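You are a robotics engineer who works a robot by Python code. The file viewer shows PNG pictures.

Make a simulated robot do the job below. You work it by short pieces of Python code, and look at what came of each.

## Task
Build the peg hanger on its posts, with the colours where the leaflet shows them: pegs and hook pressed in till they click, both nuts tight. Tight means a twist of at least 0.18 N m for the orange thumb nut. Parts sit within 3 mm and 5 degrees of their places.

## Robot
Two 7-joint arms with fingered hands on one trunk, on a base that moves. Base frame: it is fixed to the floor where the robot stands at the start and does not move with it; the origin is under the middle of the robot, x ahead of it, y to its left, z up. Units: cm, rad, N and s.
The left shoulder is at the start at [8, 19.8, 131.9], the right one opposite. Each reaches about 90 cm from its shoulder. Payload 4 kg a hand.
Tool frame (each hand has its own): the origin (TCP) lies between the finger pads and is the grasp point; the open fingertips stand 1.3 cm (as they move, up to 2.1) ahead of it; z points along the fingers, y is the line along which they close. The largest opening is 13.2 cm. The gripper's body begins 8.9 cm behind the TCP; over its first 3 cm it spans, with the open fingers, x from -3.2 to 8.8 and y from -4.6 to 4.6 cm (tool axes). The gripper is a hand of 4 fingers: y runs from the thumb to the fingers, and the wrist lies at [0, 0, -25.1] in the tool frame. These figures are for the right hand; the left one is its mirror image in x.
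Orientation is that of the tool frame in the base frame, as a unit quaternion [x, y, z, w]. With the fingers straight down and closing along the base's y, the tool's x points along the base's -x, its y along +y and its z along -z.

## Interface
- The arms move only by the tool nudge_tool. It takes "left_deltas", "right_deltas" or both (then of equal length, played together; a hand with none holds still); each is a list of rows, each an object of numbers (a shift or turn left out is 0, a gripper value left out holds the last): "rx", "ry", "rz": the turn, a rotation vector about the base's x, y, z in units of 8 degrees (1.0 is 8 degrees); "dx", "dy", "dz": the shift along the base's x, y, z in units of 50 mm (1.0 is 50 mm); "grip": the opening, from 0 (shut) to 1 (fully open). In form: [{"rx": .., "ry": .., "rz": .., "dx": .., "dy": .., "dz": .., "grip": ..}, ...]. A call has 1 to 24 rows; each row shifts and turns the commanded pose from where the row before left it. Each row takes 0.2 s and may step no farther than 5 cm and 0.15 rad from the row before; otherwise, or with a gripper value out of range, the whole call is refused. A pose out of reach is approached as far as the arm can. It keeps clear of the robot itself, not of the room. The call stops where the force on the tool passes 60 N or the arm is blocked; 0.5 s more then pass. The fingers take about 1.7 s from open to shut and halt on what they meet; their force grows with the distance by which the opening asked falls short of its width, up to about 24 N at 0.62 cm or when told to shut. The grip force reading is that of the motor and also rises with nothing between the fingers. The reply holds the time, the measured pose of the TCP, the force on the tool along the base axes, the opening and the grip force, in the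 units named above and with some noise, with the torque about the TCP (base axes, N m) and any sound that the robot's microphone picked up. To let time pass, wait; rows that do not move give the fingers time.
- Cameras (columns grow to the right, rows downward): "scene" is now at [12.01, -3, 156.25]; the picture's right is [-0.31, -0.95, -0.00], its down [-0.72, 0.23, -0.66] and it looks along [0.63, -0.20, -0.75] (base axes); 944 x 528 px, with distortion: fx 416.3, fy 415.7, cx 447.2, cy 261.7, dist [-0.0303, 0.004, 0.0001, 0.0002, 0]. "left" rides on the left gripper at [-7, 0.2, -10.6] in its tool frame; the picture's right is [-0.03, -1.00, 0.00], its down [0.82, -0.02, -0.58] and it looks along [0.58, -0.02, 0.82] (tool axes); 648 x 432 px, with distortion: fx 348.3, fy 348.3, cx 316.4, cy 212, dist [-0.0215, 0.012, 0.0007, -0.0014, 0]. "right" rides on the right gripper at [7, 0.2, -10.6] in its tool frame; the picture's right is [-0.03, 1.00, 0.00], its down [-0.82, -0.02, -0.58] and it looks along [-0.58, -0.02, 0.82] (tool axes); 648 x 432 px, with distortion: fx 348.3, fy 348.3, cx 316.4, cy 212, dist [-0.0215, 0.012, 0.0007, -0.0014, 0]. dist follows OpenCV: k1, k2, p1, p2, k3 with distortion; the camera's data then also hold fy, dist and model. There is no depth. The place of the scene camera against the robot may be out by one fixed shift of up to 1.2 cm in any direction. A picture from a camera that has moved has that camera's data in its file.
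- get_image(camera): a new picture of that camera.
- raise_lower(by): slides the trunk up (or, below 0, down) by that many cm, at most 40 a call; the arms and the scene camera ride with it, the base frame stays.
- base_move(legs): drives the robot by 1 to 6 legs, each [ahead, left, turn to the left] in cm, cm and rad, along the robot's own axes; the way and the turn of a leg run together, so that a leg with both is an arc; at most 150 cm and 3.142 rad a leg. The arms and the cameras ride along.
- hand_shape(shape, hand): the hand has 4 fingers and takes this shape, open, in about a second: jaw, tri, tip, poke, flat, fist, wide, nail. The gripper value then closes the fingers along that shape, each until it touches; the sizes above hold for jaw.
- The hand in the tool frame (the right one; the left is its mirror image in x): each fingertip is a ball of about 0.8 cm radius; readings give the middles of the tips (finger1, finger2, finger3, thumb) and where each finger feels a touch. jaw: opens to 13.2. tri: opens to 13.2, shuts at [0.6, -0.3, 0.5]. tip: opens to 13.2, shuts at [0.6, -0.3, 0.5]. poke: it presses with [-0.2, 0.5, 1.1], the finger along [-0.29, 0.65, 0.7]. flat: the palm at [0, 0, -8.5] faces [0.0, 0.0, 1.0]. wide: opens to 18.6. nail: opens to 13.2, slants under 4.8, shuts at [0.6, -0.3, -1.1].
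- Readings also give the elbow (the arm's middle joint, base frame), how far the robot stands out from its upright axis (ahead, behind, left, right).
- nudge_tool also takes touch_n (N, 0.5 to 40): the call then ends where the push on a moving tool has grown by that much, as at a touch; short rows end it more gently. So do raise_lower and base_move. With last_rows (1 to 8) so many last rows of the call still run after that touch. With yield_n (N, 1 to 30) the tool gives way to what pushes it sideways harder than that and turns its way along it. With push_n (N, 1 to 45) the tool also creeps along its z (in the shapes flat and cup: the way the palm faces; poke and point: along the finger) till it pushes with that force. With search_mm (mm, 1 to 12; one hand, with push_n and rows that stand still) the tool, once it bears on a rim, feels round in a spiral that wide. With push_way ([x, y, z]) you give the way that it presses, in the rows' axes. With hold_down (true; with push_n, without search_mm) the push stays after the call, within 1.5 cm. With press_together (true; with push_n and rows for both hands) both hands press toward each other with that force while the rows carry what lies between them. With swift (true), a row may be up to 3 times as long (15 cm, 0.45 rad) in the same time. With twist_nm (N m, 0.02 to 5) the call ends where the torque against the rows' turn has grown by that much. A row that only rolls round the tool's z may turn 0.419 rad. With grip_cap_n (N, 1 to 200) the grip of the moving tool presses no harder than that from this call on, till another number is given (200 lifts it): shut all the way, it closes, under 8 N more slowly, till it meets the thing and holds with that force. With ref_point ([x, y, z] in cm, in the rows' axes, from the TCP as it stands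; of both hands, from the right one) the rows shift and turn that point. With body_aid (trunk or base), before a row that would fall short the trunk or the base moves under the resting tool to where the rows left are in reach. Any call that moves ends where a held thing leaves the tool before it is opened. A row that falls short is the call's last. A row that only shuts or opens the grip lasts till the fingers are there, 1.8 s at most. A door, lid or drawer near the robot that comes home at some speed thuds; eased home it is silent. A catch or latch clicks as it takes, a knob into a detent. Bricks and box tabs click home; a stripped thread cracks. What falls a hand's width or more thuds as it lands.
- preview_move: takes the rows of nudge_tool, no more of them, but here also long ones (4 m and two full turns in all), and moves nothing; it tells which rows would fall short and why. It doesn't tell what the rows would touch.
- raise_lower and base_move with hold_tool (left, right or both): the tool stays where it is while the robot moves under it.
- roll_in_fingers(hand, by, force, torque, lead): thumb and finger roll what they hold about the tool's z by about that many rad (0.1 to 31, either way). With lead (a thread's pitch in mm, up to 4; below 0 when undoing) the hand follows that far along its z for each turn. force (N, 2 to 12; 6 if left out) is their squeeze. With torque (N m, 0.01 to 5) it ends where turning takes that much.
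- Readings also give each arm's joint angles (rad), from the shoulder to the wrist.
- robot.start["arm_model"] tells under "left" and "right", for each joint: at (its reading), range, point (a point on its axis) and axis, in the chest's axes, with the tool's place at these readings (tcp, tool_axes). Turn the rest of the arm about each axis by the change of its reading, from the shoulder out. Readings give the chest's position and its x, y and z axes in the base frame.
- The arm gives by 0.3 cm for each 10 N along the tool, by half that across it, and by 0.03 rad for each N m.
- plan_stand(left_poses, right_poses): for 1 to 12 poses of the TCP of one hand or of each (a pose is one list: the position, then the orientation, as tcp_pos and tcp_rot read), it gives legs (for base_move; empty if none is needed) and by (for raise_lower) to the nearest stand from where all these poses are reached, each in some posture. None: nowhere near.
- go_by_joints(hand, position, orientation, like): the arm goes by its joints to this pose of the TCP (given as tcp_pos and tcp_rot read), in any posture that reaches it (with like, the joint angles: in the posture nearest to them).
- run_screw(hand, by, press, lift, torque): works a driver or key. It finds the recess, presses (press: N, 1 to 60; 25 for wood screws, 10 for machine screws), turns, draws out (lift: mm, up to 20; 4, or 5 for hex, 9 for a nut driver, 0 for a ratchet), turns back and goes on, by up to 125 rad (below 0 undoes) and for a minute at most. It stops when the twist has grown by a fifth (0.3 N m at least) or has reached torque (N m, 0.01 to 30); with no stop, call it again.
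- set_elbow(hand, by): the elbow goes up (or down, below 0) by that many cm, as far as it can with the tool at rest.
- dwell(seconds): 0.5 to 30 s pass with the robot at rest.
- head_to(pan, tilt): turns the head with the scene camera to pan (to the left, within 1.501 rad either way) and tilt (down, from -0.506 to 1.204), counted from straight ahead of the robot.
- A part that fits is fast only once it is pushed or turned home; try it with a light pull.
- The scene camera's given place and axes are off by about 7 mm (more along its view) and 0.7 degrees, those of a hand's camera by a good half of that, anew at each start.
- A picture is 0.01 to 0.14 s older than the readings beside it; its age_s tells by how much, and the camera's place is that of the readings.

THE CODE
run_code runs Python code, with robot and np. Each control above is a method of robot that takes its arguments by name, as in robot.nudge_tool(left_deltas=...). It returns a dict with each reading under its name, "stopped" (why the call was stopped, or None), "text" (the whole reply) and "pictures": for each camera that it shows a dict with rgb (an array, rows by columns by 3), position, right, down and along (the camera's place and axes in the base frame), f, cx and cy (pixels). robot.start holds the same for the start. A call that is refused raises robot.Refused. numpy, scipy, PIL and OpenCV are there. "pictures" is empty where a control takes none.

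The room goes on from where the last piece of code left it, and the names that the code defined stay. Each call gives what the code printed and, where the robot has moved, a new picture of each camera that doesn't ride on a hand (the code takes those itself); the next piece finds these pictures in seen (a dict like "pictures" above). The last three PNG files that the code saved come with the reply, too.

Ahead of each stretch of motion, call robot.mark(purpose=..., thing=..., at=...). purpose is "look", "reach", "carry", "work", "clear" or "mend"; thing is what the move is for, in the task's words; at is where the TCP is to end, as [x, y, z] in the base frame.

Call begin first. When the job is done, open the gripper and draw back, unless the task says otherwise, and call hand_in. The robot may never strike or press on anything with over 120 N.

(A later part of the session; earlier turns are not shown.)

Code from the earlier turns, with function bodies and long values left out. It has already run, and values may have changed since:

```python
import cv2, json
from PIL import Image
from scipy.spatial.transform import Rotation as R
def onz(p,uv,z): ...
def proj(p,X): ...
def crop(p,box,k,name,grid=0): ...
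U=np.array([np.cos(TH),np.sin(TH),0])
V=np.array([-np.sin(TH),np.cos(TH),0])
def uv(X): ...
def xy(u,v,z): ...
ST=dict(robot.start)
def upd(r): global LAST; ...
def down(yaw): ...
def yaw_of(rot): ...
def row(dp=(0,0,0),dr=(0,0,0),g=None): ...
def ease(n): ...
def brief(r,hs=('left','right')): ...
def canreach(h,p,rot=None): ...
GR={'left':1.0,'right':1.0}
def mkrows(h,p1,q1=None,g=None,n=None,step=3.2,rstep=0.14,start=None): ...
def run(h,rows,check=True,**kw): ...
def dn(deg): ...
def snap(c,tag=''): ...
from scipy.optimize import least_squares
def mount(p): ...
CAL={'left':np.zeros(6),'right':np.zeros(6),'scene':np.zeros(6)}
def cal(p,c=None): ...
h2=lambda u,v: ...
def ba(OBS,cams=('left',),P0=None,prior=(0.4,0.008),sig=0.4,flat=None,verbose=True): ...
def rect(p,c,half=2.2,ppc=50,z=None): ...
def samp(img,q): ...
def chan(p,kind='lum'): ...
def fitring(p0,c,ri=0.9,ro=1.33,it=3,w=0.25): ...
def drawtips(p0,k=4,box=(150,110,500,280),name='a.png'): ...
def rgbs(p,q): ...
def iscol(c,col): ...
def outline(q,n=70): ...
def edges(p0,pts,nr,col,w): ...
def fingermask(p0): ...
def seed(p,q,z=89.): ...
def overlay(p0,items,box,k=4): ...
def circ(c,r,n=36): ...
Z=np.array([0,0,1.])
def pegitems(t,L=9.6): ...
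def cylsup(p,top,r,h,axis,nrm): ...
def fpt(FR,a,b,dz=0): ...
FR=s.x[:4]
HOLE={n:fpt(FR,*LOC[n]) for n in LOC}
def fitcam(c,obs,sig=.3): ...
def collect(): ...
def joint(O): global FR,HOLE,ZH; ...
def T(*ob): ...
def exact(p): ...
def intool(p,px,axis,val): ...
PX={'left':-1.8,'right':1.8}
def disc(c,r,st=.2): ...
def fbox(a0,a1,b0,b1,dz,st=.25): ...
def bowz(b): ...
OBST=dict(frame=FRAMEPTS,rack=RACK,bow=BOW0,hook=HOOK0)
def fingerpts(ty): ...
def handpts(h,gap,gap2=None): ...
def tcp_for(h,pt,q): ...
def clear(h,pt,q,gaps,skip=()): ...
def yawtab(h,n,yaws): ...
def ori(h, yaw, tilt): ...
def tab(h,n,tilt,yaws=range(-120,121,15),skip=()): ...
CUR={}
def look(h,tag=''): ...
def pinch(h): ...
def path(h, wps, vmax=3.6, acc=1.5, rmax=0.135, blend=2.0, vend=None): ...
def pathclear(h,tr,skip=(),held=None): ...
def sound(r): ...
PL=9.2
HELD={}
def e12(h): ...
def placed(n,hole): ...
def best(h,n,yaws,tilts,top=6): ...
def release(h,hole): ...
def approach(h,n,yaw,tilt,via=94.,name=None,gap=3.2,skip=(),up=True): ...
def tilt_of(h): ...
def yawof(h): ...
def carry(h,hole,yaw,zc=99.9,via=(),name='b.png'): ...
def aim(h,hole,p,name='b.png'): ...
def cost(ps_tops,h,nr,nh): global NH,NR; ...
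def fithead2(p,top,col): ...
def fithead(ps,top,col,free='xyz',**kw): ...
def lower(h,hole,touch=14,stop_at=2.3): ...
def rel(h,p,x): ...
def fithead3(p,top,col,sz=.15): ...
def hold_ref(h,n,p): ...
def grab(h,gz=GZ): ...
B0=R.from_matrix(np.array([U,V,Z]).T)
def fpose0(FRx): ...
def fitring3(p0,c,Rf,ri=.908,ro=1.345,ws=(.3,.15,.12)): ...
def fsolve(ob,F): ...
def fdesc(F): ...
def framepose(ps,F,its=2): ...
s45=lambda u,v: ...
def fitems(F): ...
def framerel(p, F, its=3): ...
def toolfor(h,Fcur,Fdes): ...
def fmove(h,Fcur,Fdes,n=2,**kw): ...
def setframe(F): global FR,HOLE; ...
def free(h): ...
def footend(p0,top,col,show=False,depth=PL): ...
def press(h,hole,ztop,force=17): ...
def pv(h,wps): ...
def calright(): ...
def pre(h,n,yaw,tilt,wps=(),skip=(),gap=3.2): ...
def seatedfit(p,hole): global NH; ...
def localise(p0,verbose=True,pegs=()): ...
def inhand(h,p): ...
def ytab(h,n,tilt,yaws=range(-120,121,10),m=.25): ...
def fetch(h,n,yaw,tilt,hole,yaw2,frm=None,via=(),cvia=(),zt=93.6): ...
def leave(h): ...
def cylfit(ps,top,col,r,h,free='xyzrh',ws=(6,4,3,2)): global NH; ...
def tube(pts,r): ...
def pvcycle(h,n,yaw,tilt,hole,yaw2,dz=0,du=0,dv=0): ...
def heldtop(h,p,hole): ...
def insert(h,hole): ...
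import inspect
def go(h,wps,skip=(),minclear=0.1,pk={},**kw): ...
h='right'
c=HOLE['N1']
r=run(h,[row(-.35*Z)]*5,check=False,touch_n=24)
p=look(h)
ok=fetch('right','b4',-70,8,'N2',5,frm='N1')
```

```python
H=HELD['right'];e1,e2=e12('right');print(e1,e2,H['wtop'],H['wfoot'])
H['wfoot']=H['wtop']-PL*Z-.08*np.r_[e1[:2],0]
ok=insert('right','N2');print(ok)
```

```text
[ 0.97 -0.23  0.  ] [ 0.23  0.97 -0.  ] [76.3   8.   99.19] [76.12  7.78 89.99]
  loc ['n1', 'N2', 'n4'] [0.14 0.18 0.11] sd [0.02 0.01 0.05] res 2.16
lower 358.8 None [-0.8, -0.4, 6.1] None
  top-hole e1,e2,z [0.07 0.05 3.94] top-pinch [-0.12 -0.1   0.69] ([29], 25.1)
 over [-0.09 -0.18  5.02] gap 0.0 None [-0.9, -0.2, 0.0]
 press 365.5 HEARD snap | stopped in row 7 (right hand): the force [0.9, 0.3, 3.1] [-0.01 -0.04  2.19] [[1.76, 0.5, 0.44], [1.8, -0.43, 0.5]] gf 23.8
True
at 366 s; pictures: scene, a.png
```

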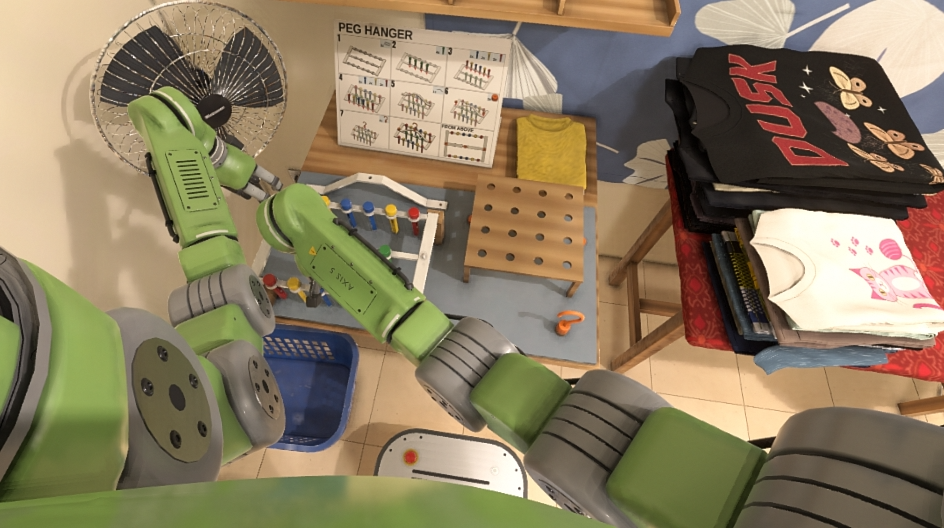

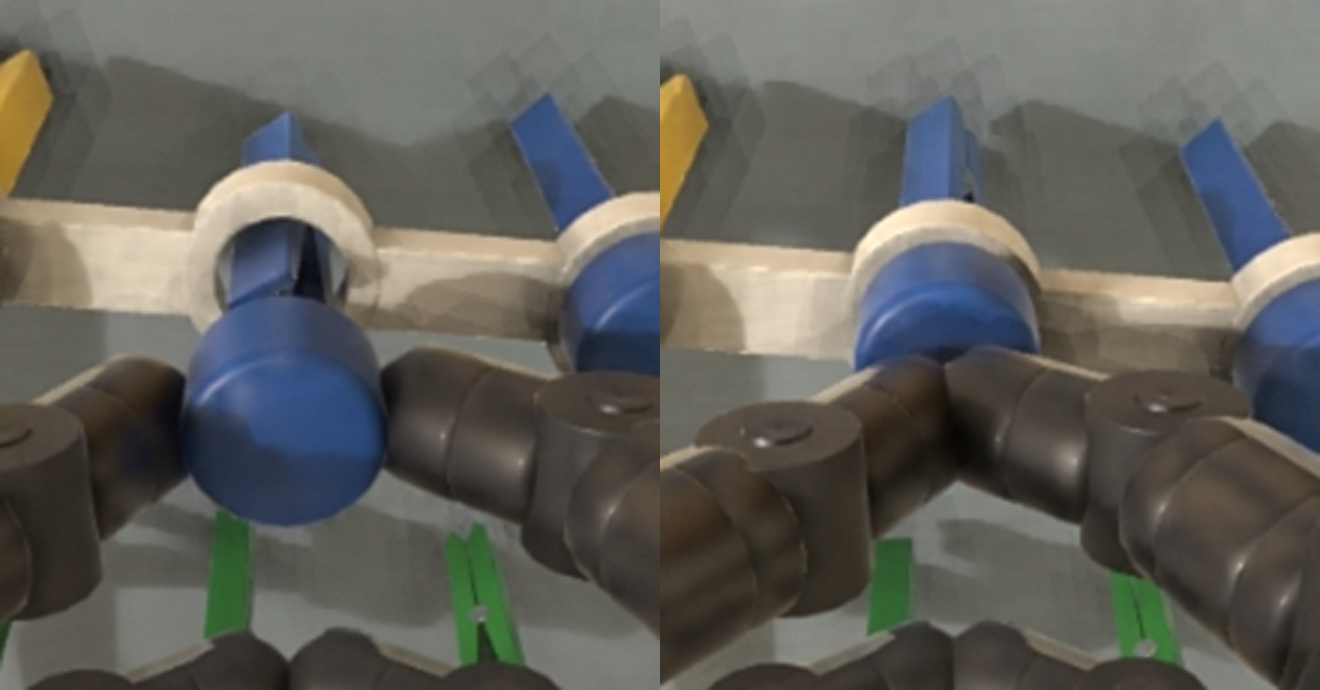

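```python
pl=look('left');pr=look('right')
Image.fromarray(np.hstack([pl['rgb'],pr['rgb']])).save('a.png')
print(uv(pinch('left')),yawof('left'),uv(pinch('right')),yawof('right'))
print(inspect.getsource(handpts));print({k:(v.shape,uv(v).min(0).round(1).tolist() if v.ndim==1 else None) for k,v in OBST.items()})
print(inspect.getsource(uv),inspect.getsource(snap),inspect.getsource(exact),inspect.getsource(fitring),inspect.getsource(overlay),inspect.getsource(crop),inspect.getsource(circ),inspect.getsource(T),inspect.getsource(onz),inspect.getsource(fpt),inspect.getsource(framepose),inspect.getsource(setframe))
print(CAL)
```

```text
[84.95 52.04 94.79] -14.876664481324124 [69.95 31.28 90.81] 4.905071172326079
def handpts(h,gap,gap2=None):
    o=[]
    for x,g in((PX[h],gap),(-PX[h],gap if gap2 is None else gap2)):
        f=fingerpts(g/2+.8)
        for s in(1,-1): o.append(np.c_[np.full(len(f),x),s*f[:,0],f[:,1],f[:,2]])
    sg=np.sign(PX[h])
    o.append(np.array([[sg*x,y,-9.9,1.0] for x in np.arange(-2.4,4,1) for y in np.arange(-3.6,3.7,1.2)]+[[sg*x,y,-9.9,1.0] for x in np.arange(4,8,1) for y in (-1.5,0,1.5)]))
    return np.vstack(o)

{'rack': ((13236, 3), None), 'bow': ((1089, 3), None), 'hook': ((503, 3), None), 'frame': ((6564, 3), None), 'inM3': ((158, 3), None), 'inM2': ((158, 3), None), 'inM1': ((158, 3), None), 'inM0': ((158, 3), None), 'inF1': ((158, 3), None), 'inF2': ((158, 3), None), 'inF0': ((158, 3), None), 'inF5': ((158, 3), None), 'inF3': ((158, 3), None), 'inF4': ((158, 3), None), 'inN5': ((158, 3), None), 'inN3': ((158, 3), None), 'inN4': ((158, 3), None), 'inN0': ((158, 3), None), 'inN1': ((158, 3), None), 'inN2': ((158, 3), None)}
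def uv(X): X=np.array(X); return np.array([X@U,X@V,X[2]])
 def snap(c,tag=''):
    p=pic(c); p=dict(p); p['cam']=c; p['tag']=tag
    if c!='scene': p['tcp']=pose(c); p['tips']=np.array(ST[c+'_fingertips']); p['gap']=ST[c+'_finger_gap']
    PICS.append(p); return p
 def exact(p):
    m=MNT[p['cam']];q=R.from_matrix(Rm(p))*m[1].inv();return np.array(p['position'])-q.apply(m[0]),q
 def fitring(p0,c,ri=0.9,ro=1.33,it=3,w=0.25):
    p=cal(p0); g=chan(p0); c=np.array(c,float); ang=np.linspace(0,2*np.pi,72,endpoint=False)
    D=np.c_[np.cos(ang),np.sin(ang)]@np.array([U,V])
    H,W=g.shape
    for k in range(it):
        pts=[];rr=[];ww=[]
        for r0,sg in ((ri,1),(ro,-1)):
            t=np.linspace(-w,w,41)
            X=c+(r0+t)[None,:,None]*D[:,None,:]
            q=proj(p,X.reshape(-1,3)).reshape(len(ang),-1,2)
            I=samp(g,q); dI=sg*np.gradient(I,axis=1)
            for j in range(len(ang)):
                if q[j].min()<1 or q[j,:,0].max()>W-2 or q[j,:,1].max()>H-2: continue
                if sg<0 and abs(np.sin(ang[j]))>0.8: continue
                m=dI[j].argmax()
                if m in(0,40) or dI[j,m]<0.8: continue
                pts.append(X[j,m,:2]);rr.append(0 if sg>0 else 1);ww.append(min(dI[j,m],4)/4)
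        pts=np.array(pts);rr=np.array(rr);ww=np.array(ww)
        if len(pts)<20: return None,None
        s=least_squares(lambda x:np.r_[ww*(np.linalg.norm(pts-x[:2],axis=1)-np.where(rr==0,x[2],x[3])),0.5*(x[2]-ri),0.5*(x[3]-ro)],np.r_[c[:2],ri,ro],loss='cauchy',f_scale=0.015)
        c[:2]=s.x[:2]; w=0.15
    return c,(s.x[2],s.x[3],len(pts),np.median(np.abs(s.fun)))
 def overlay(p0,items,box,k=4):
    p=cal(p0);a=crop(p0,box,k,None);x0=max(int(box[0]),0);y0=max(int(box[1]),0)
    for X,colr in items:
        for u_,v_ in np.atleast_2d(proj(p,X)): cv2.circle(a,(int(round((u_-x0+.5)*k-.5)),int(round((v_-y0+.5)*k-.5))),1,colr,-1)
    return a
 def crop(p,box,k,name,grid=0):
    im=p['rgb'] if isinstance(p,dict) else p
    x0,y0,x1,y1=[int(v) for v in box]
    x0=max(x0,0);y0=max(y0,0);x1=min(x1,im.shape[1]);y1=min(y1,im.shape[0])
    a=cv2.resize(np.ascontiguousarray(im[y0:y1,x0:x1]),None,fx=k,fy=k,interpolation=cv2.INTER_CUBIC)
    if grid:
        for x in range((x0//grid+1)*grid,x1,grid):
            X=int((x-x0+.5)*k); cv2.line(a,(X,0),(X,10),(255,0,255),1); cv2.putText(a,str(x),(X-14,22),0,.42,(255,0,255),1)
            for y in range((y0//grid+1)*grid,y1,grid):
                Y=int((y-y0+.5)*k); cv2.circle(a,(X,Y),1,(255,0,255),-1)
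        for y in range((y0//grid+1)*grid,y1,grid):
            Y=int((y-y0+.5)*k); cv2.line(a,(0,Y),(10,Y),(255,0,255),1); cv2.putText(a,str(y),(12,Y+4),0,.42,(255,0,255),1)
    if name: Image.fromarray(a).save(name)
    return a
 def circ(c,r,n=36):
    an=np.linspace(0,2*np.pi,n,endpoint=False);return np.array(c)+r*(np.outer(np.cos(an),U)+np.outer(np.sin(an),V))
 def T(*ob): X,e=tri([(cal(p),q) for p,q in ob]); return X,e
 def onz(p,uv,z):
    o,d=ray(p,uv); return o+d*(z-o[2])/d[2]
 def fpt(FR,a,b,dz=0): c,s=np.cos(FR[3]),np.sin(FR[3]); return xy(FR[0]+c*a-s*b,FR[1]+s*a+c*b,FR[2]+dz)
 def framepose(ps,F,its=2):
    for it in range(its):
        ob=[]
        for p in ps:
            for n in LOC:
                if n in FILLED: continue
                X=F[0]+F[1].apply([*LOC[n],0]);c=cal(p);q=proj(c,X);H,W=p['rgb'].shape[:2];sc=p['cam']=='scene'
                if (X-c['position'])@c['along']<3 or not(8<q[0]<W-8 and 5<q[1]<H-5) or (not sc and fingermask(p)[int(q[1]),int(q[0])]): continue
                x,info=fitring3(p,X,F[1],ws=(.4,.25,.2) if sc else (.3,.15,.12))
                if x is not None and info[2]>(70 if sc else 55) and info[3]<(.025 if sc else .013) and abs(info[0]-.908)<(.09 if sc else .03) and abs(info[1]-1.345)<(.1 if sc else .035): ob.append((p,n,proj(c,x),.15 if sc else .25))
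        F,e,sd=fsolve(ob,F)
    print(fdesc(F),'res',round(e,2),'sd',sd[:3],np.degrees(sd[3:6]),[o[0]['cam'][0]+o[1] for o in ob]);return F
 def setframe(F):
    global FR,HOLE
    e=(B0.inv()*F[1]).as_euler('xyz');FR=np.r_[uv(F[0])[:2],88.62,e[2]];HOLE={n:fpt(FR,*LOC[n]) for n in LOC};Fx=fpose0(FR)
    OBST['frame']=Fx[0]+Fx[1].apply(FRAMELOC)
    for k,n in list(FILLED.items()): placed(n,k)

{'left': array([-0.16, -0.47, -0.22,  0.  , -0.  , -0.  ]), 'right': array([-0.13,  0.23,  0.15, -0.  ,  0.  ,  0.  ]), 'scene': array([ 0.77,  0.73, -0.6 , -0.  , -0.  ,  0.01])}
at 366 s; pictures: a.png
```

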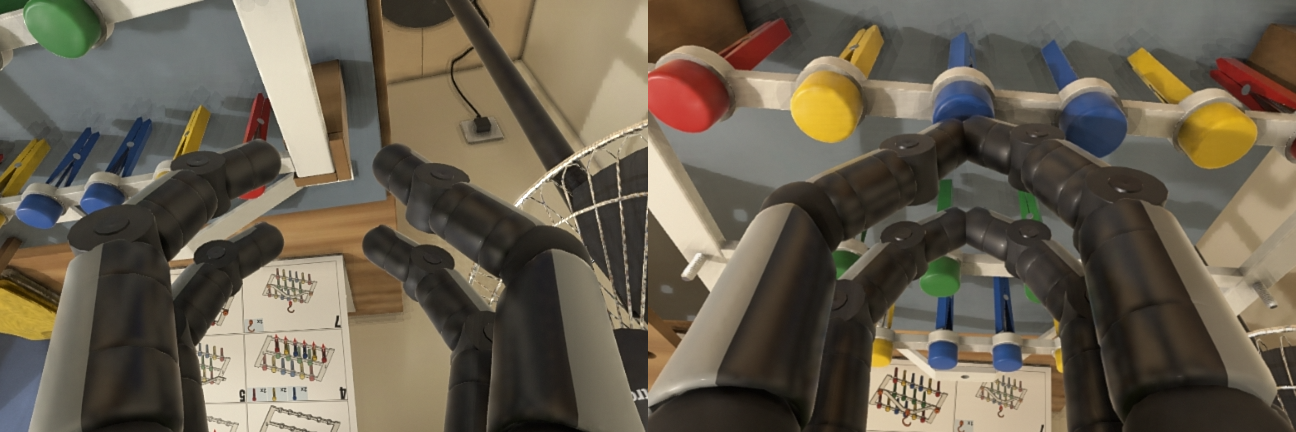

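```python
def PT(h,t,q): return np.array(t,float)+q.apply([PX[h],0,.5])
def go2(W,skip={},minclear=.1,pk={},dry=False,**kw):
    RW={};cs={}
    for h,w in W.items():
        RW[h],tr=path(h,w,**pk);cs[h]=pathclear(h,tr,skip.get(h,()))
        if cs[h][0]<minclear: raise RuntimeError('clearance %s'%(cs,))
    n=max(len(x) for x in RW.values());assert n<=24,n
    a={h+'_deltas':x+[row()]*(n-len(x)) for h,x in RW.items()}
    t=robot.preview_move(**a)['text']
    if 'would fall' in t or dry: print(n,cs,t);return None
    r=upd(robot.nudge_tool(**a,**kw))
    for h,x in RW.items():
        for y in x:
            if 'grip' in y: GR[h]=y['grip']
    ps={h:look(h) for h in W};print('go2',n,cs,r['clock'],r['stopped'],{h:(uv(pinch(h)-W[h][-1][0]),ST[h+'_force']) for h in W},sound(r));return ps
D=9.
qL=ori('left',88.7,0);qR=ori('right',80,5)
p0=pinch('right');cur0=CUR['right']
W={'right':[leave('right'),(np.r_[p0[:2],94.],),(xy(79.5-D,7.,96),qR,4.5)],'left':[(PT('left',xy(99.7-D,33.3,95),qL),qL,4.5)]}
robot.mark(purpose='reach',thing='white bow',at=list(xy(99.7,33.3,86.9)))
ps=go2(W,skip={'right':('inN2',)})
print(ST['left_joint angles'],ST['right_joint angles'],ST['robot x, y, heading'],ST['stands out'])
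```

```text
go2 15 {'right': (1.12, 'inN1'), 'left': (3.85, 'inF3')} 368.9 None {'right': (array([ 0.02, -0.07,  0.11]), [0.2, -0.6, 1.1]), 'left': (array([-0.03, -0.11,  0.28]), [0.4, 0.3, -0.2])} []
[0.145, 0.45, 0.347, 1.037, 2.286, 2.321, 2.124] [-0.572, -0.234, 0.808, 1.447, 2.185, 2.555, -0.257] [31.29, -3.64, -0.321] [66.5, 27.5, 33.2, 29.7]
at 369 s; pictures: scene
```

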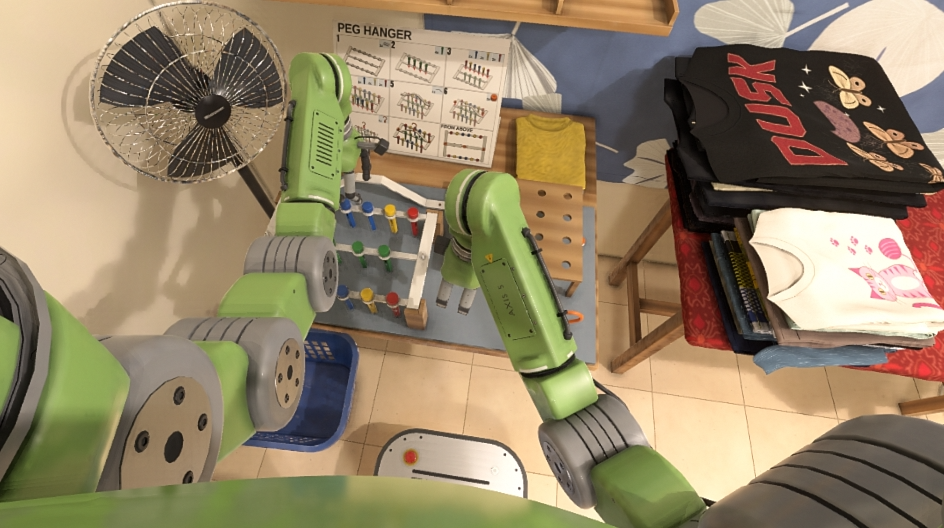

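```python
L0,R0=ps['left'],ps['right'];localise(L0);localise(R0)
r=upd(robot.base_move(legs=[[D,0,0]]));print(r['stopped'],ST['robot x, y, heading'],ST['chest position'])
L1=look('left');R1=look('right');S1=snap('scene');localise(L1);localise(R1)
print(uv(CUR['left'][0]),yawof('left'),uv(pinch('right')))
Image.fromarray(np.vstack([np.hstack([L0['rgb'],L1['rgb']]),np.hstack([R0['rgb'],R1['rgb']])])).save('a.png')
```

```text
loc ['f2', 'f3', 'f4', 'f5', 'm1'] [ 0.1  -0.03  0.05] sd [0.02 0.03 0.04] res 0.96
  loc ['n0', 'n1', 'f3', 'n3', 'f4', 'n4', 'f5', 'n5', 'm0', 'm1', 'm2', 'm3'] [-0.02 -0.    0.09] sd [0.04 0.06 0.04] res 0.95
None [39.6, -6.7, -0.317] [40.16, -6.75, 140.24]
  no landmarks
  loc ['f0', 'f1', 'f2', 'f3', 'f4', 'f5', 'm2', 'm3'] [0.12 0.13 0.17] sd [0.07 0.09 0.06] res 1.47
[99.86 33.16 95.07] 88.60165235522369 [79.61  6.75 96.02]
at 371 s; pictures: scene, a.png
```

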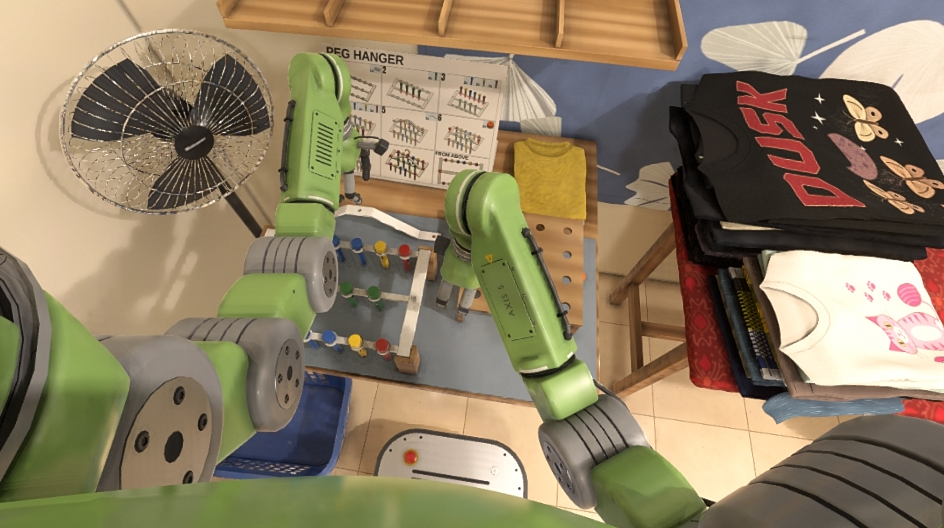

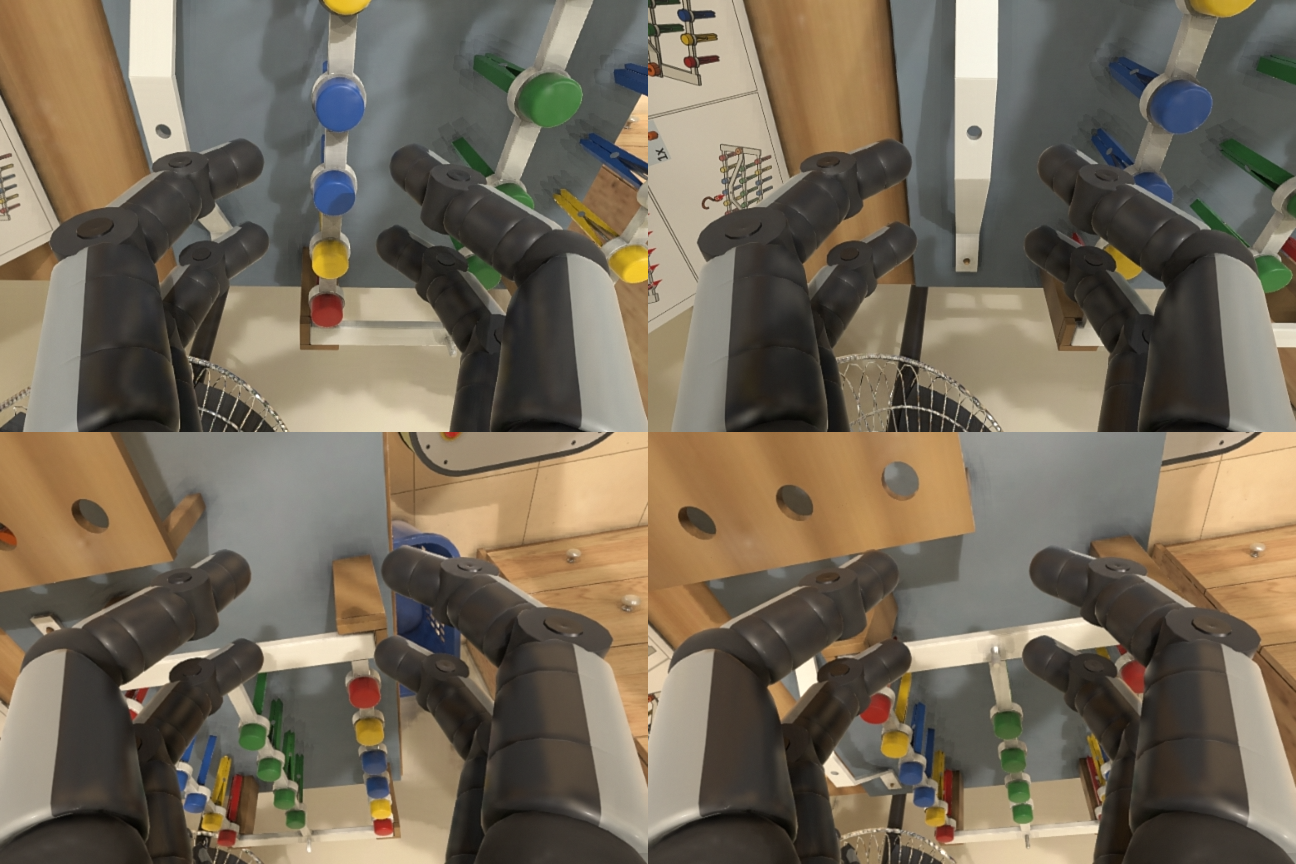

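```python
a=crop(L0,(110,50,260,260),4,None,10);b=crop(L1,(260,55,410,280),4,None,10)
Image.fromarray(np.hstack([a,b[:840]])).save('a.png')
Image.fromarray(np.hstack([crop(L1,(295,225,345,285),10,None,5),crop(R1,(320,190,380,250),10,None,5)])).save('b.png')
Image.fromarray(np.hstack([crop(R0,(15,165,85,225),8,None,5),crop(R1,(215,320,285,380),8,None,5)])).save('c.png')
```

```text
at 371 s; pictures: a.png, b.png, c.png
```

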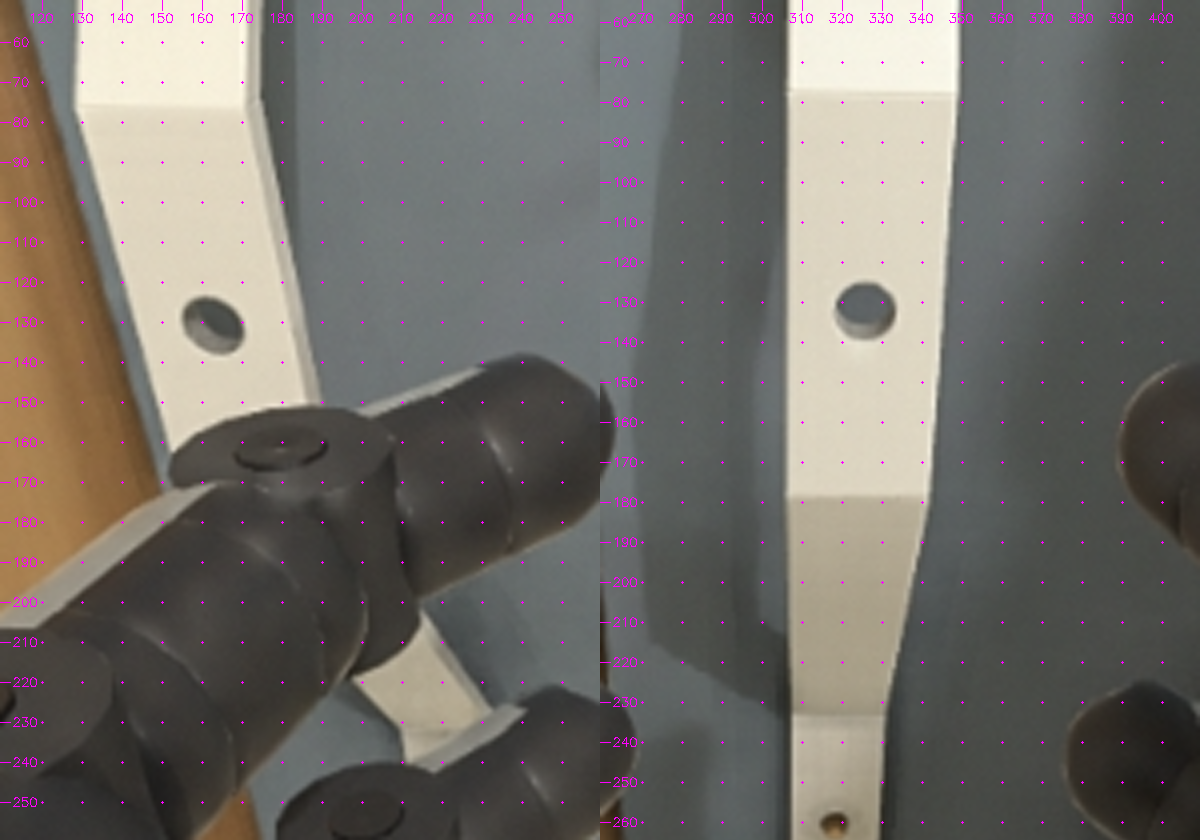

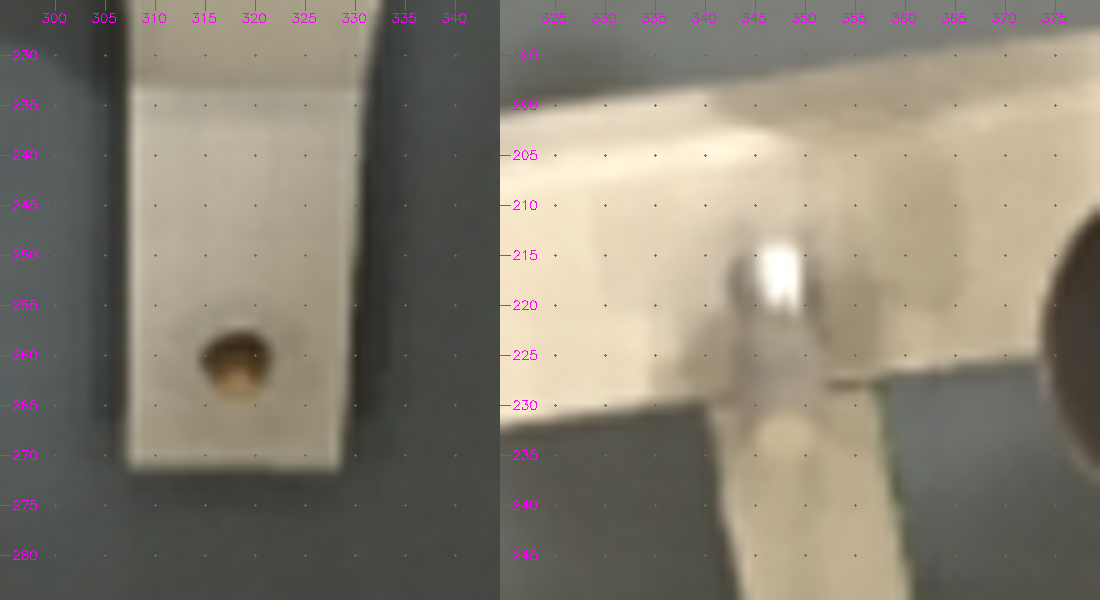

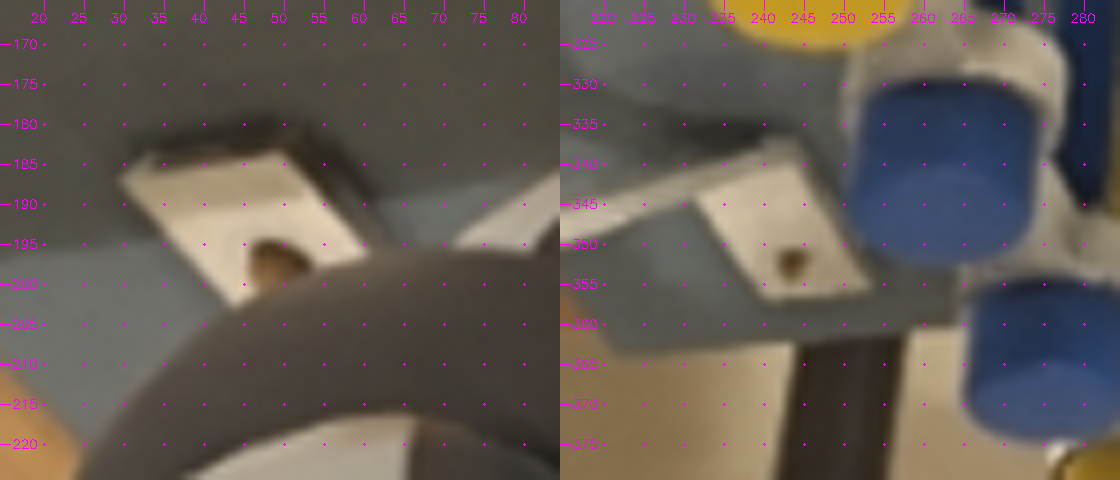

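```python
np.set_printoptions(precision=2,suppress=True)
def TT(*o):
    X,e=T(*o);return uv(X),np.round(e,2)
print('hole',TT((L0,(162.8,130.8)),(L1,(325.8,132.2))))
print('c far-right',TT((L0,(128.2,75.7)),(L1,(306.6,77.5))))
print('c near-right',TT((L0,(171.3,75.5)),(L1,(349.2,77.7))))
print('near right bottom',uv(onz(cal(L0),(175,75),86.3)))
print('L foot hole',TT((L1,(318.1,260.8)),(R1,(243.5,352.4))))
print('L foot corners',TT((L1,(307.3,271.3)),(R1,(240,357))),TT((L1,(328.6,271.5)),(R1,(253.6,355.9))),TT((L1,(307.6,233.2)),(R1,(231,344.2))),TT((L1,(330.8,233.2)),(R1,(244,342.5))))
print('foot start',TT((L0,(210,232.8)),(L1,(307.6,233.2))))
for z in (86.9,): print([uv(onz(cal(L1),q,z)) for q in [(306.6,77.5),(349.2,77.7),(306.3,178.3),(342.2,178.5),(318.3,132.2),(333.3,132.2)]])
for z in (79.9,): print([uv(onz(cal(L1),q,z)) for q in [(318.1,260.8),(314.6,260.8),(321.6,260.8),(307.3,271.3),(328.6,271.5),(307.6,233.2),(330.8,233.2)]])
print('R foot',uv(onz(cal(R0),(49.5,198),79.9)))
print('stud top',[uv(onz(cal(R1),(348,233),z)) for z in (90.0,90.2,90.4,90.6)],'base',uv(onz(cal(R1),(346.8,216.5),88.62)),uv(fpt(FR,0,-16.5)),uv(fpt(FR,0,16.5)),FR)
print('stud width',uv(onz(cal(R1),(342.6,218),88.7)-onz(cal(R1),(351.3,217),88.7)),'top width',uv(onz(cal(R1),(344.8,233),90.2)-onz(cal(R1),(351.2,233),90.2)))
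print(uv(cal(L1)['position']),uv(cal(R1)['position']))
```

```text
hole (array([99.58, 33.1 , 87.39]), array([0.03, 0.03]))
c far-right (array([100.59,  30.15,  87.45]), array([0., 0.]))
c near-right (array([98.44, 30.18, 87.32]), array([0., 0.]))
near right bottom [98.65 30.4  86.3 ]
L foot hole (array([99.91, 49.49, 80.08]), array([0.02, 0.02]))
L foot corners (array([101.02,  51.01,  79.98]), array([0., 0.])) (array([98.82, 51.1 , 79.95]), array([0.03, 0.03])) (array([100.75,  45.98,  80.35]), array([0.23, 0.23])) (array([98.64, 45.9 , 80.39]), array([0.18, 0.18]))
foot start (array([100.91,  45.87,  80.38]), array([0.1, 0.1]))
[array([100.61,  30.28,  86.9 ]), array([98.4 , 30.29, 86.9 ]), array([100.72,  36.25,  86.9 ]), array([98.51, 36.26, 86.9 ]), array([99.99, 33.27, 86.9 ]), array([99.14, 33.26, 86.9 ])]
[array([99.92, 49.64, 79.9 ]), array([100.27,  49.64,  79.9 ]), array([99.57, 49.64, 79.9 ]), array([101.02,  51.09,  79.9 ]), array([98.84, 51.12, 79.9 ]), array([100.92,  46.12,  79.9 ]), array([98.74, 46.12, 79.9 ])]
R foot [99.41 16.79 79.9 ]
stud top [array([79.73, 17.5 , 90.  ]), array([79.72, 17.31, 90.2 ]), array([79.71, 17.11, 90.4 ]), array([79.7 , 16.92, 90.6 ])] base [79.68 17.25 88.62] [79.73 17.16 88.62] [80.28 50.15 88.62] [80.   33.65 88.62 -0.02]
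stud width [ 0.61 -0.03  0.  ] top width [ 0.42 -0.09  0.  ]
[100.1   25.68 105.6 ] [ 78.63   1.07 106.81]
at 371 s; pictures: none, as the robot has not moved
```

```python
for z in (86.5,86.4,86.3): print(z,uv(onz(cal(L0),(175,75),z)),uv(onz(cal(L0),(171.3,75.5),86.9)))
h='left';qL=ori(h,88.8,0);tg=xy(99.565,33.27,87.12)
robot.mark(purpose='reach',thing='white bow',at=list(tg))
L2=go(h,[(PT(h,tg,qL),qL,3.6)],skip=('bow',))
print(uv(CUR[h][0]),ST['left_fingertips'])
BW=np.array([[a,b,0] for a in (-1.1,1.1) for b in np.linspace(-3,3,13)]+[[a,b,0] for a in np.linspace(-1.1,1.1,7) for b in (-3,3)]+[[a,b,-7.05] for a in np.linspace(-1.1,1.1,7) for b in (-18,-13,13,18)])
def bowitems(F):
    c=lambda y,z,r:F[0]+F[1].apply(np.c_[r*np.cos(np.linspace(0,6.28,16)),y+r*np.sin(np.linspace(0,6.28,16)),np.full(16,z)])
    return [(F[0]+F[1].apply(BW),(255,0,255)),(c(0,0,.425),(255,0,0)),(c(16.5,-7.05,.35),(255,0,0)),(c(-16.5,-7.05,.35),(255,0,0))]
BOW=(xy(99.565,33.27,86.9),B0*R.from_euler('z',np.radians(-1.2)))
Image.fromarray(overlay(L2,bowitems(BOW),(200,0,440,380),3)).save('a.png')
```

```text
86.5 [98.57 30.35 86.5 ] [98.61 30.28 86.9 ]
86.4 [98.61 30.37 86.4 ] [98.61 30.28 86.9 ]
86.3 [98.65 30.4  86.3 ] [98.61 30.28 86.9 ]
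go left 5 rows; clear (2.7, 'inF2') t 372.1 stop None pinch [99.63 31.47 86.61] err [ 0.1   0.   -0.01] F [-0.2, 0.6, -0.2] gap 3.64 []
[99.67 33.27 87.11] [[-1.78, 2.62, 0.62], [1.82, 2.55, 0.44], [1.81, -2.64, 0.45], [-1.71, -2.63, 0.57]]
at 372 s; pictures: scene, a.png
```

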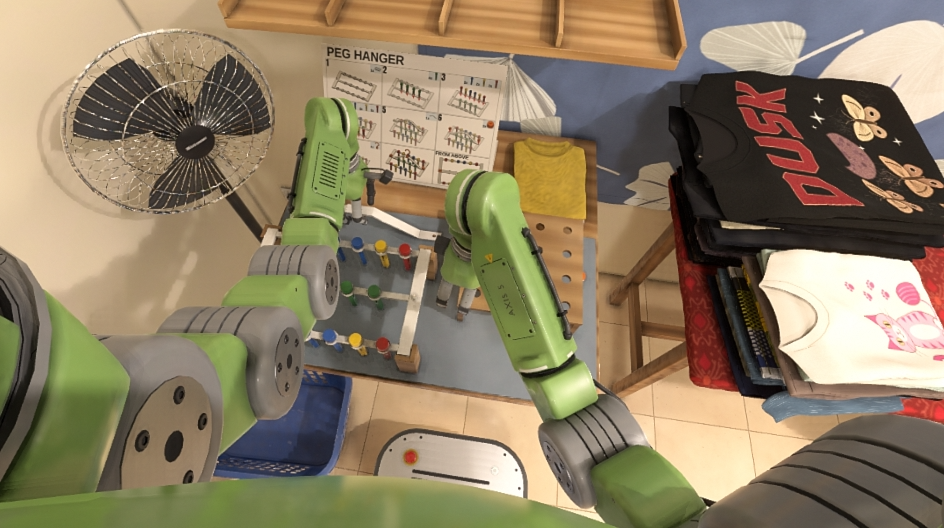

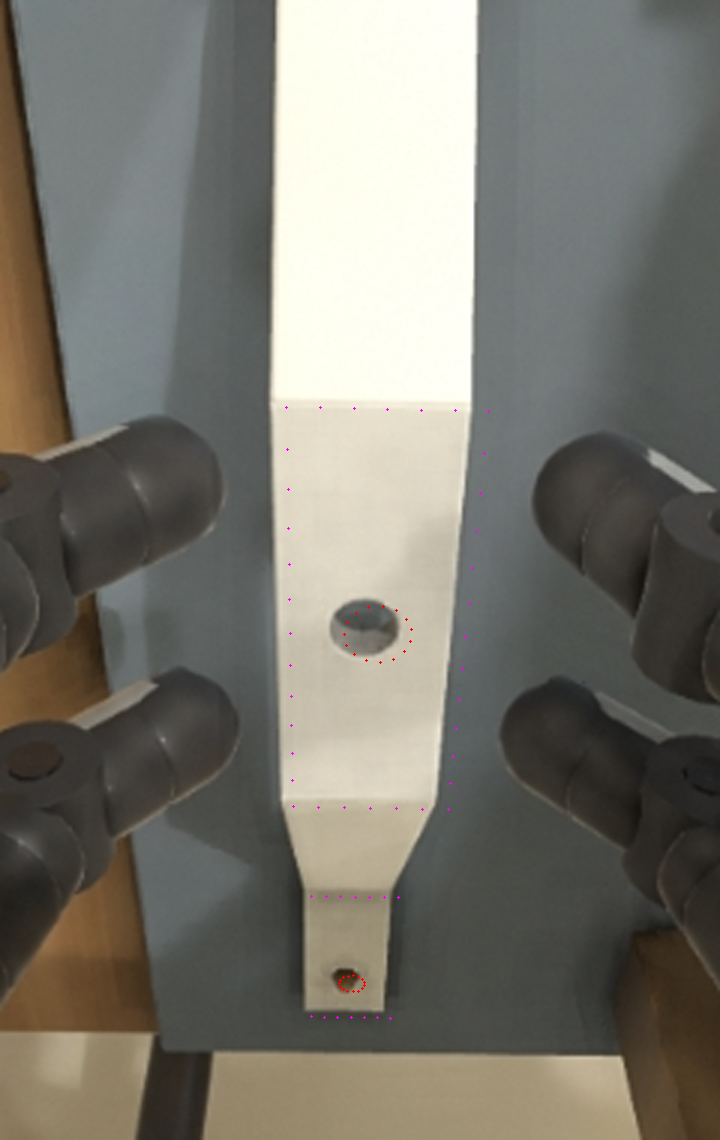

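```python
SH=dict(w=1.1,a=3.,b=13.,e=18.,H=7.05,rh=.425,rf=.35,s=16.5)
def bowedges(S,parts):
    w,a,b,e,H=S['w'],S['a'],S['b'],S['e'],S['H'];o=[]
    def ln(A,B,n,N,tag,sg,m=.12):
        t=np.linspace(m,1-m,n)[:,None];X=np.array(A)*(1-t)+np.array(B)*t
        for x in X: o.append((x,np.array(N,float),tag,sg))
    def cr(y,z,r,n,tag,sg):
        for an in np.linspace(0,2*np.pi,n,endpoint=False): N=np.array([np.cos(an),np.sin(an),0]);o.append((np.array([0,y,z])+r*N,N,tag,sg))
    for sx in(1,-1):
        if 'top' in parts: ln((sx*w,-a,0),(sx*w,a,0),12,(sx,0,0),'top',-1,.05)
        for sy,k in((1,'L'),(-1,'R')):
            if 's'+k in parts: ln((sx*w,sy*a,0),(sx*w,sy*b,-H),14,(sx,0,0),'s'+k,-1,.05)
            if 'f'+k in parts: ln((sx*w,sy*b,-H),(sx*w,sy*e,-H),10,(sx,0,0),'f'+k,-1)
    for sy,k in((1,'L'),(-1,'R')):
        if 'top' in parts: ln((-w,sy*a,0),(w,sy*a,0),8,(0,sy,0),'x'+k,0)
        if 'f'+k in parts: ln((-w,sy*e,-H),(w,sy*e,-H),8,(0,sy,0),'e'+k,0);cr(sy*S['s'],-H,S['rf'],16,'h'+k,0)
    if 'top' in parts: cr(0,0,S['rh'],20,'h',1)
    return o
def gray(p): return cv2.GaussianBlur(p['rgb'].astype(np.float32).mean(2),(0,0),.6)
def bowfit(obs,F,free=(),ws=(7,4,2,1.5),prior=(.5,.03),drop=(),S0=None):
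    S=dict(S0 or SH);F0=F
    def mk(x): return (F0[0]+x[:3],R.from_rotvec(x[3:6])*F0[1]),{**S,**{k:x[6+i] for i,k in enumerate(free)}}
    x=np.r_[np.zeros(6),[S[k] for k in free]]
    for w in ws:
        Fc,Sc=mk(x);M=[]
        for p0,parts in obs:
            p=cal(p0);g=gray(p0);E=bowedges(Sc,parts);X=Fc[0]+Fc[1].apply([e[0] for e in E]);N=Fc[1].apply([e[1] for e in E])
            Tn=np.cross(N,Fc[1].apply([0,0,1.]))
            for j,e in enumerate(E):
                if e[2][0]=='s': Tn[j]=Fc[1].apply([0,np.sign(e[0][1])*10,-7.])/12
            q=proj(p,X);tq=proj(p,X+.02*Tn)-q;n=np.c_[-tq[:,1],tq[:,0]];n/=np.linalg.norm(n,axis=1)[:,None];n*=np.sign(((proj(p,X+.02*N)-q)*n).sum(1))[:,None]
            idx=[];Q=[];Hh,Ww=g.shape;fm=fingermask(p0) if p0['cam']!='scene' else np.zeros(g.shape,bool)
            for j,e in enumerate(E):
                if e[2] in drop or not(w+2<q[j,0]<Ww-w-2 and w+2<q[j,1]<Hh-w-2): continue
                ww=min(w,2) if e[2] in('hL','hR') else w
                if e[2] in('hL','hR') and w>3: continue
                t=np.linspace(-ww,ww,41);I=samp(g,q[j]+t[:,None]*n[j]);dI=np.gradient(I,t);dI=np.abs(dI) if e[3]==0 else e[3]*dI;m=dI.argmax()
                if m in(0,40) or dI[m]<3: continue
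                k=(dI>.6*dI[m])&(np.abs(t-t[m])<1.5);idx.append(j);Q.append(q[j]+n[j]*(t[k]*dI[k]).sum()/dI[k].sum())
            M.append((p,parts,np.array(idx),np.array(Q),n[idx]))
        def f(x):
            Fc,Sc=mk(x);o=[]
            for p,parts,idx,Q,n in M:
                E=bowedges(Sc,parts);o.append(((proj(p,Fc[0]+Fc[1].apply([E[j][0] for j in idx]))-Q)*n).sum(1)/.25)
            return np.r_[np.concatenate(o),x[:3]/prior[0],x[3:6]/prior[1]]
        s=least_squares(f,x,loss='cauchy' if w<5 else 'soft_l1');x=s.x
    Fc,Sc=mk(x);sd=np.sqrt(np.diag(np.linalg.inv(s.jac.T@s.jac)))
    print('bow',uv(Fc[0]),'rpy',np.degrees((B0.inv()*Fc[1]).as_euler('xyz')),{k:round(Sc[k],3) for k in free},'n',[len(m[2]) for m in M],'res',round(float(np.median(np.abs(s.fun))*.25),2),'sd',sd[:3],np.degrees(sd[3:6]))
    return Fc,Sc
F2,S2=bowfit([(L2,('top','sL','sR','fL'))],BOW,free=('H','w','rh','rf','s'),prior=(.5,.003))
F1,S1_=bowfit([(L1,('top','sL','sR','fL'))],BOW,free=('H','w','rh','rf','s'),prior=(.5,.003))
t,q=CUR['left'];print('in tool',q.inv().apply(F2[0]-t),uv(F2[0]-t))
```

```text
bow [99.74 33.17 86.88] rpy [-0.35 -0.28 -1.12] {'H': np.float64(7.035), 'w': np.float64(1.093), 'rh': np.float64(0.429), 'rf': np.float64(0.361), 's': np.float64(16.49)} n [140] res 0.11 sd [0.01 0.02 0.03] [0.2  0.08 0.02]
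bow [99.57 33.26 86.93] rpy [-0.05 -0.26 -1.03] {'H': np.float64(7.181), 'w': np.float64(1.101), 'rh': np.float64(0.428), 'rf': np.float64(0.337), 's': np.float64(16.468)} n [140] res 0.07 sd [0.01 0.02 0.06] [0.35 0.13 0.04]
in tool [-0.1   0.07  0.23] [ 0.06 -0.1  -0.23]
at 372 s; pictures: none, as the robot has not moved
```

```python
h='left';t,q=CUR[h]
print(robot.preview_move(left_deltas=[row(12.3*Z),row(xy(80,33.65,0)-xy(99.7,33.2,0)),row(-3.2*Z)])['text'][:200])
r=run(h,[row(.08*U-.05*V),row(g=1.4/13.2)],check=False);L3=look(h)
print(ST['left_finger_gap'],ST['left_grasp_force'],ST['left_force'],r.get('left_touch'))
SH.update(H=7.05,w=1.097,rh=.428,rf=.35,s=16.5)
F3,_=bowfit([(L3,('top','sL','sR','fL'))],F2);t,q=CUR[h];print('in tool',q.inv().apply(F3[0]-t))
if 1.3<ST['left_finger_gap']<2.4:
    robot.mark(purpose='carry',thing='white bow',at=list(xy(80,33.65,96.4)))
    r=run(h,[row(.3*Z),row(.5*Z),row(.8*Z),row(1.2*Z)],check=False,touch_n=12);L4=look(h)
    print(r['stopped'],ST['left_finger_gap'],ST['left_grasp_force'],ST['left_force'],r.get('heard'))
    t4,q4=CUR[h];F4,_=bowfit([(L4,('top','sL','sR','fL'))],(F3[0]+t4-t,F3[1]));print('in tool',q4.inv().apply(F4[0]-t4))
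    Image.fromarray(np.hstack([overlay(L3,bowitems(F3),(220,0,420,380),2.5),overlay(L4,bowitems(F4),(220,0,420,380),2.5)])).save('a.png')
```

```text
every row is in reach
left fingertips at the last pose, as now bent (base frame): [[88.1, 4.6, 95.7], [89.3, 8.0, 95.9], [84.4, 9.7, 95.8], [83.2, 6.3, 95.8]]
2.36 23.8 [0.3, -0.2, -0.4] [[-1.72, 1.14, 0.42], [1.76, 1.11, 0.32], [1.71, -1.06, 0.4], [-1.89, -1.08, 0.32]]
bow [99.5  33.28 87.02] rpy [-0.13 -1.52 -1.41] {} n [129] res 0.09 sd [0.   0.01 0.02] [0.04 0.09 0.04]
in tool [-0.02 -0.11  0.05]
None 2.36 23.8 [0.5, 0.3, -0.5] None
bow [99.49 33.25 89.9 ] rpy [-0.08 -1.31 -1.63] {} n [119] res 0.11 sd [0.   0.01 0.02] [0.04 0.09 0.04]
in tool [-0.02 -0.11  0.05]
at 375 s; pictures: scene, a.png
```

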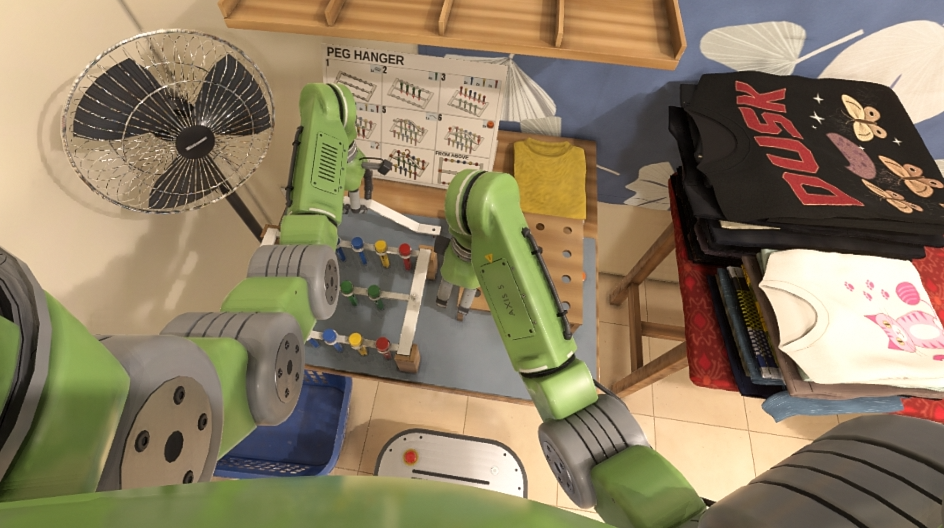

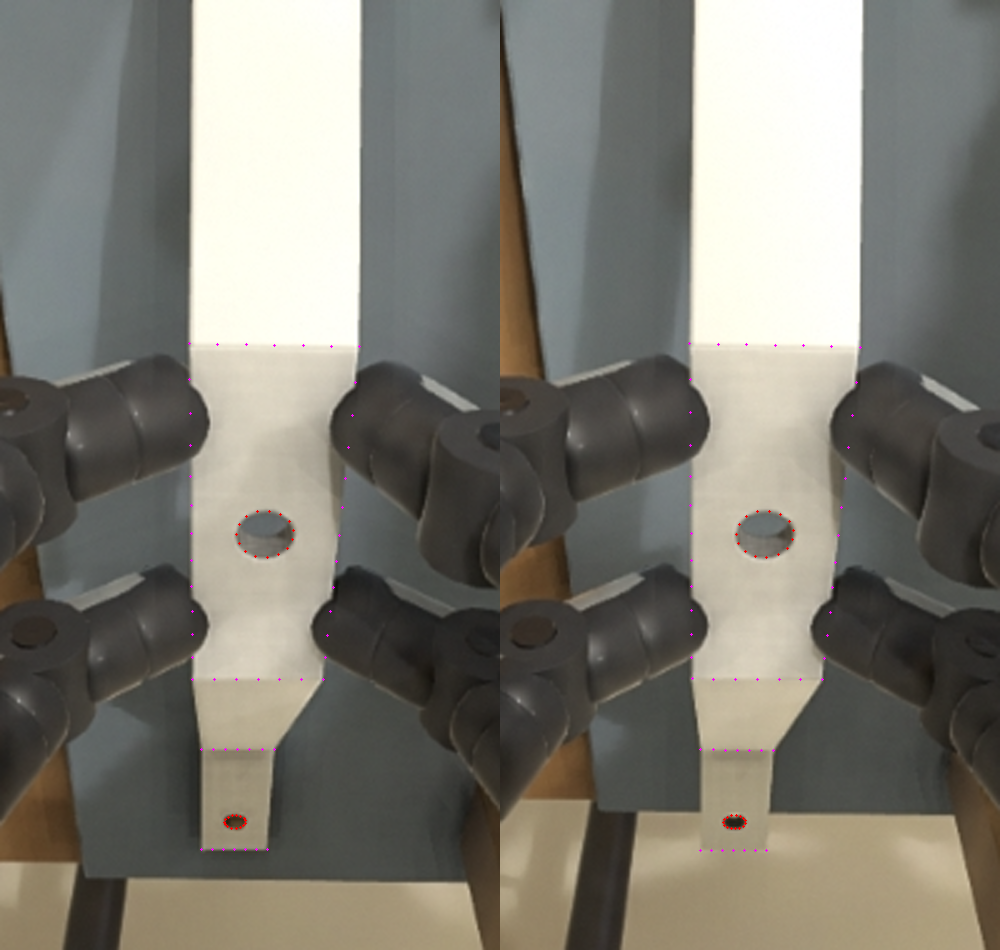

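```python
h='left';t4,q4=CUR[h];BREL=(q4.inv().apply(F4[0]-t4),q4.inv()*F4[1])
def bownow(): t,q=CUR['left'];return (t+q.apply(BREL[0]),q*BREL[1])
Fd=(fpt(FR,0,0,0)*[1,1,0]+98.45*Z,B0*R.from_euler('z',FR[3]))
pt,q2=toolfor(h,F4,Fd);p0=pinch(h)
L5=go(h,[(np.r_[p0[:2],pt[2]+1.0],q2),(np.r_[pt[:2],pt[2]+1.0],q2),(pt,q2)],skip=('bow',),pk=dict(vmax=3,acc=1.,blend=2.))
R5=look('right');S5=snap('scene');localise(L5);localise(R5);CUR['left']=L5['tcp']
F5,_=bowfit([(L5,('top','sL','sR','fL'))],bownow())
STUD={'R':fpt(FR,0,-16.5,1.63),'L':fpt(FR,0,16.5,1.63)}
def studitems(): return [(circ(X,.22,10),(0,255,0)) for X in STUD.values()]+[(circ(X-1.63*Z,.3,10),(0,255,255)) for X in STUD.values()]
a=overlay(L5,bowitems(F5)+studitems(),(275,280,355,360),8);b=overlay(R5,bowitems(F5)+studitems(),(305,200,385,280),8)
Image.fromarray(np.hstack([a,b])).save('a.png');Image.fromarray(np.hstack([L5['rgb'],R5['rgb']])).save('b.png')
```

```text
go left 13 rows; clear (4.07, 'inF2') t 378.3 stop None pinch [79.97 31.76 98.05] err [-0.11 -0.11  0.05] F [-0.7, 1.0, -0.6] gap 2.36 ['left_touch: [[-1.87, 1.03, 0.41], [1.76, 1.09, 0.27], [1.81, -1.08, 0.27], [-1.83, -1.17, 0.34]]']
  loc ['f2', 'n2', 'f3', 'n3'] [0.14 0.11 0.21] sd [0.02 0.03 0.04] res 0.98
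  loc ['f1', 'f4', 'f5'] [0.11 0.03 0.35] sd [0.09 0.1  0.08] res 0.39
bow [80.03 33.63 98.74] rpy [-0.1   0.39 -0.77] {} n [115] res 0.17 sd [0.   0.01 0.02] [0.05 0.1  0.04]
at 378 s; pictures: scene, a.png, b.png
```

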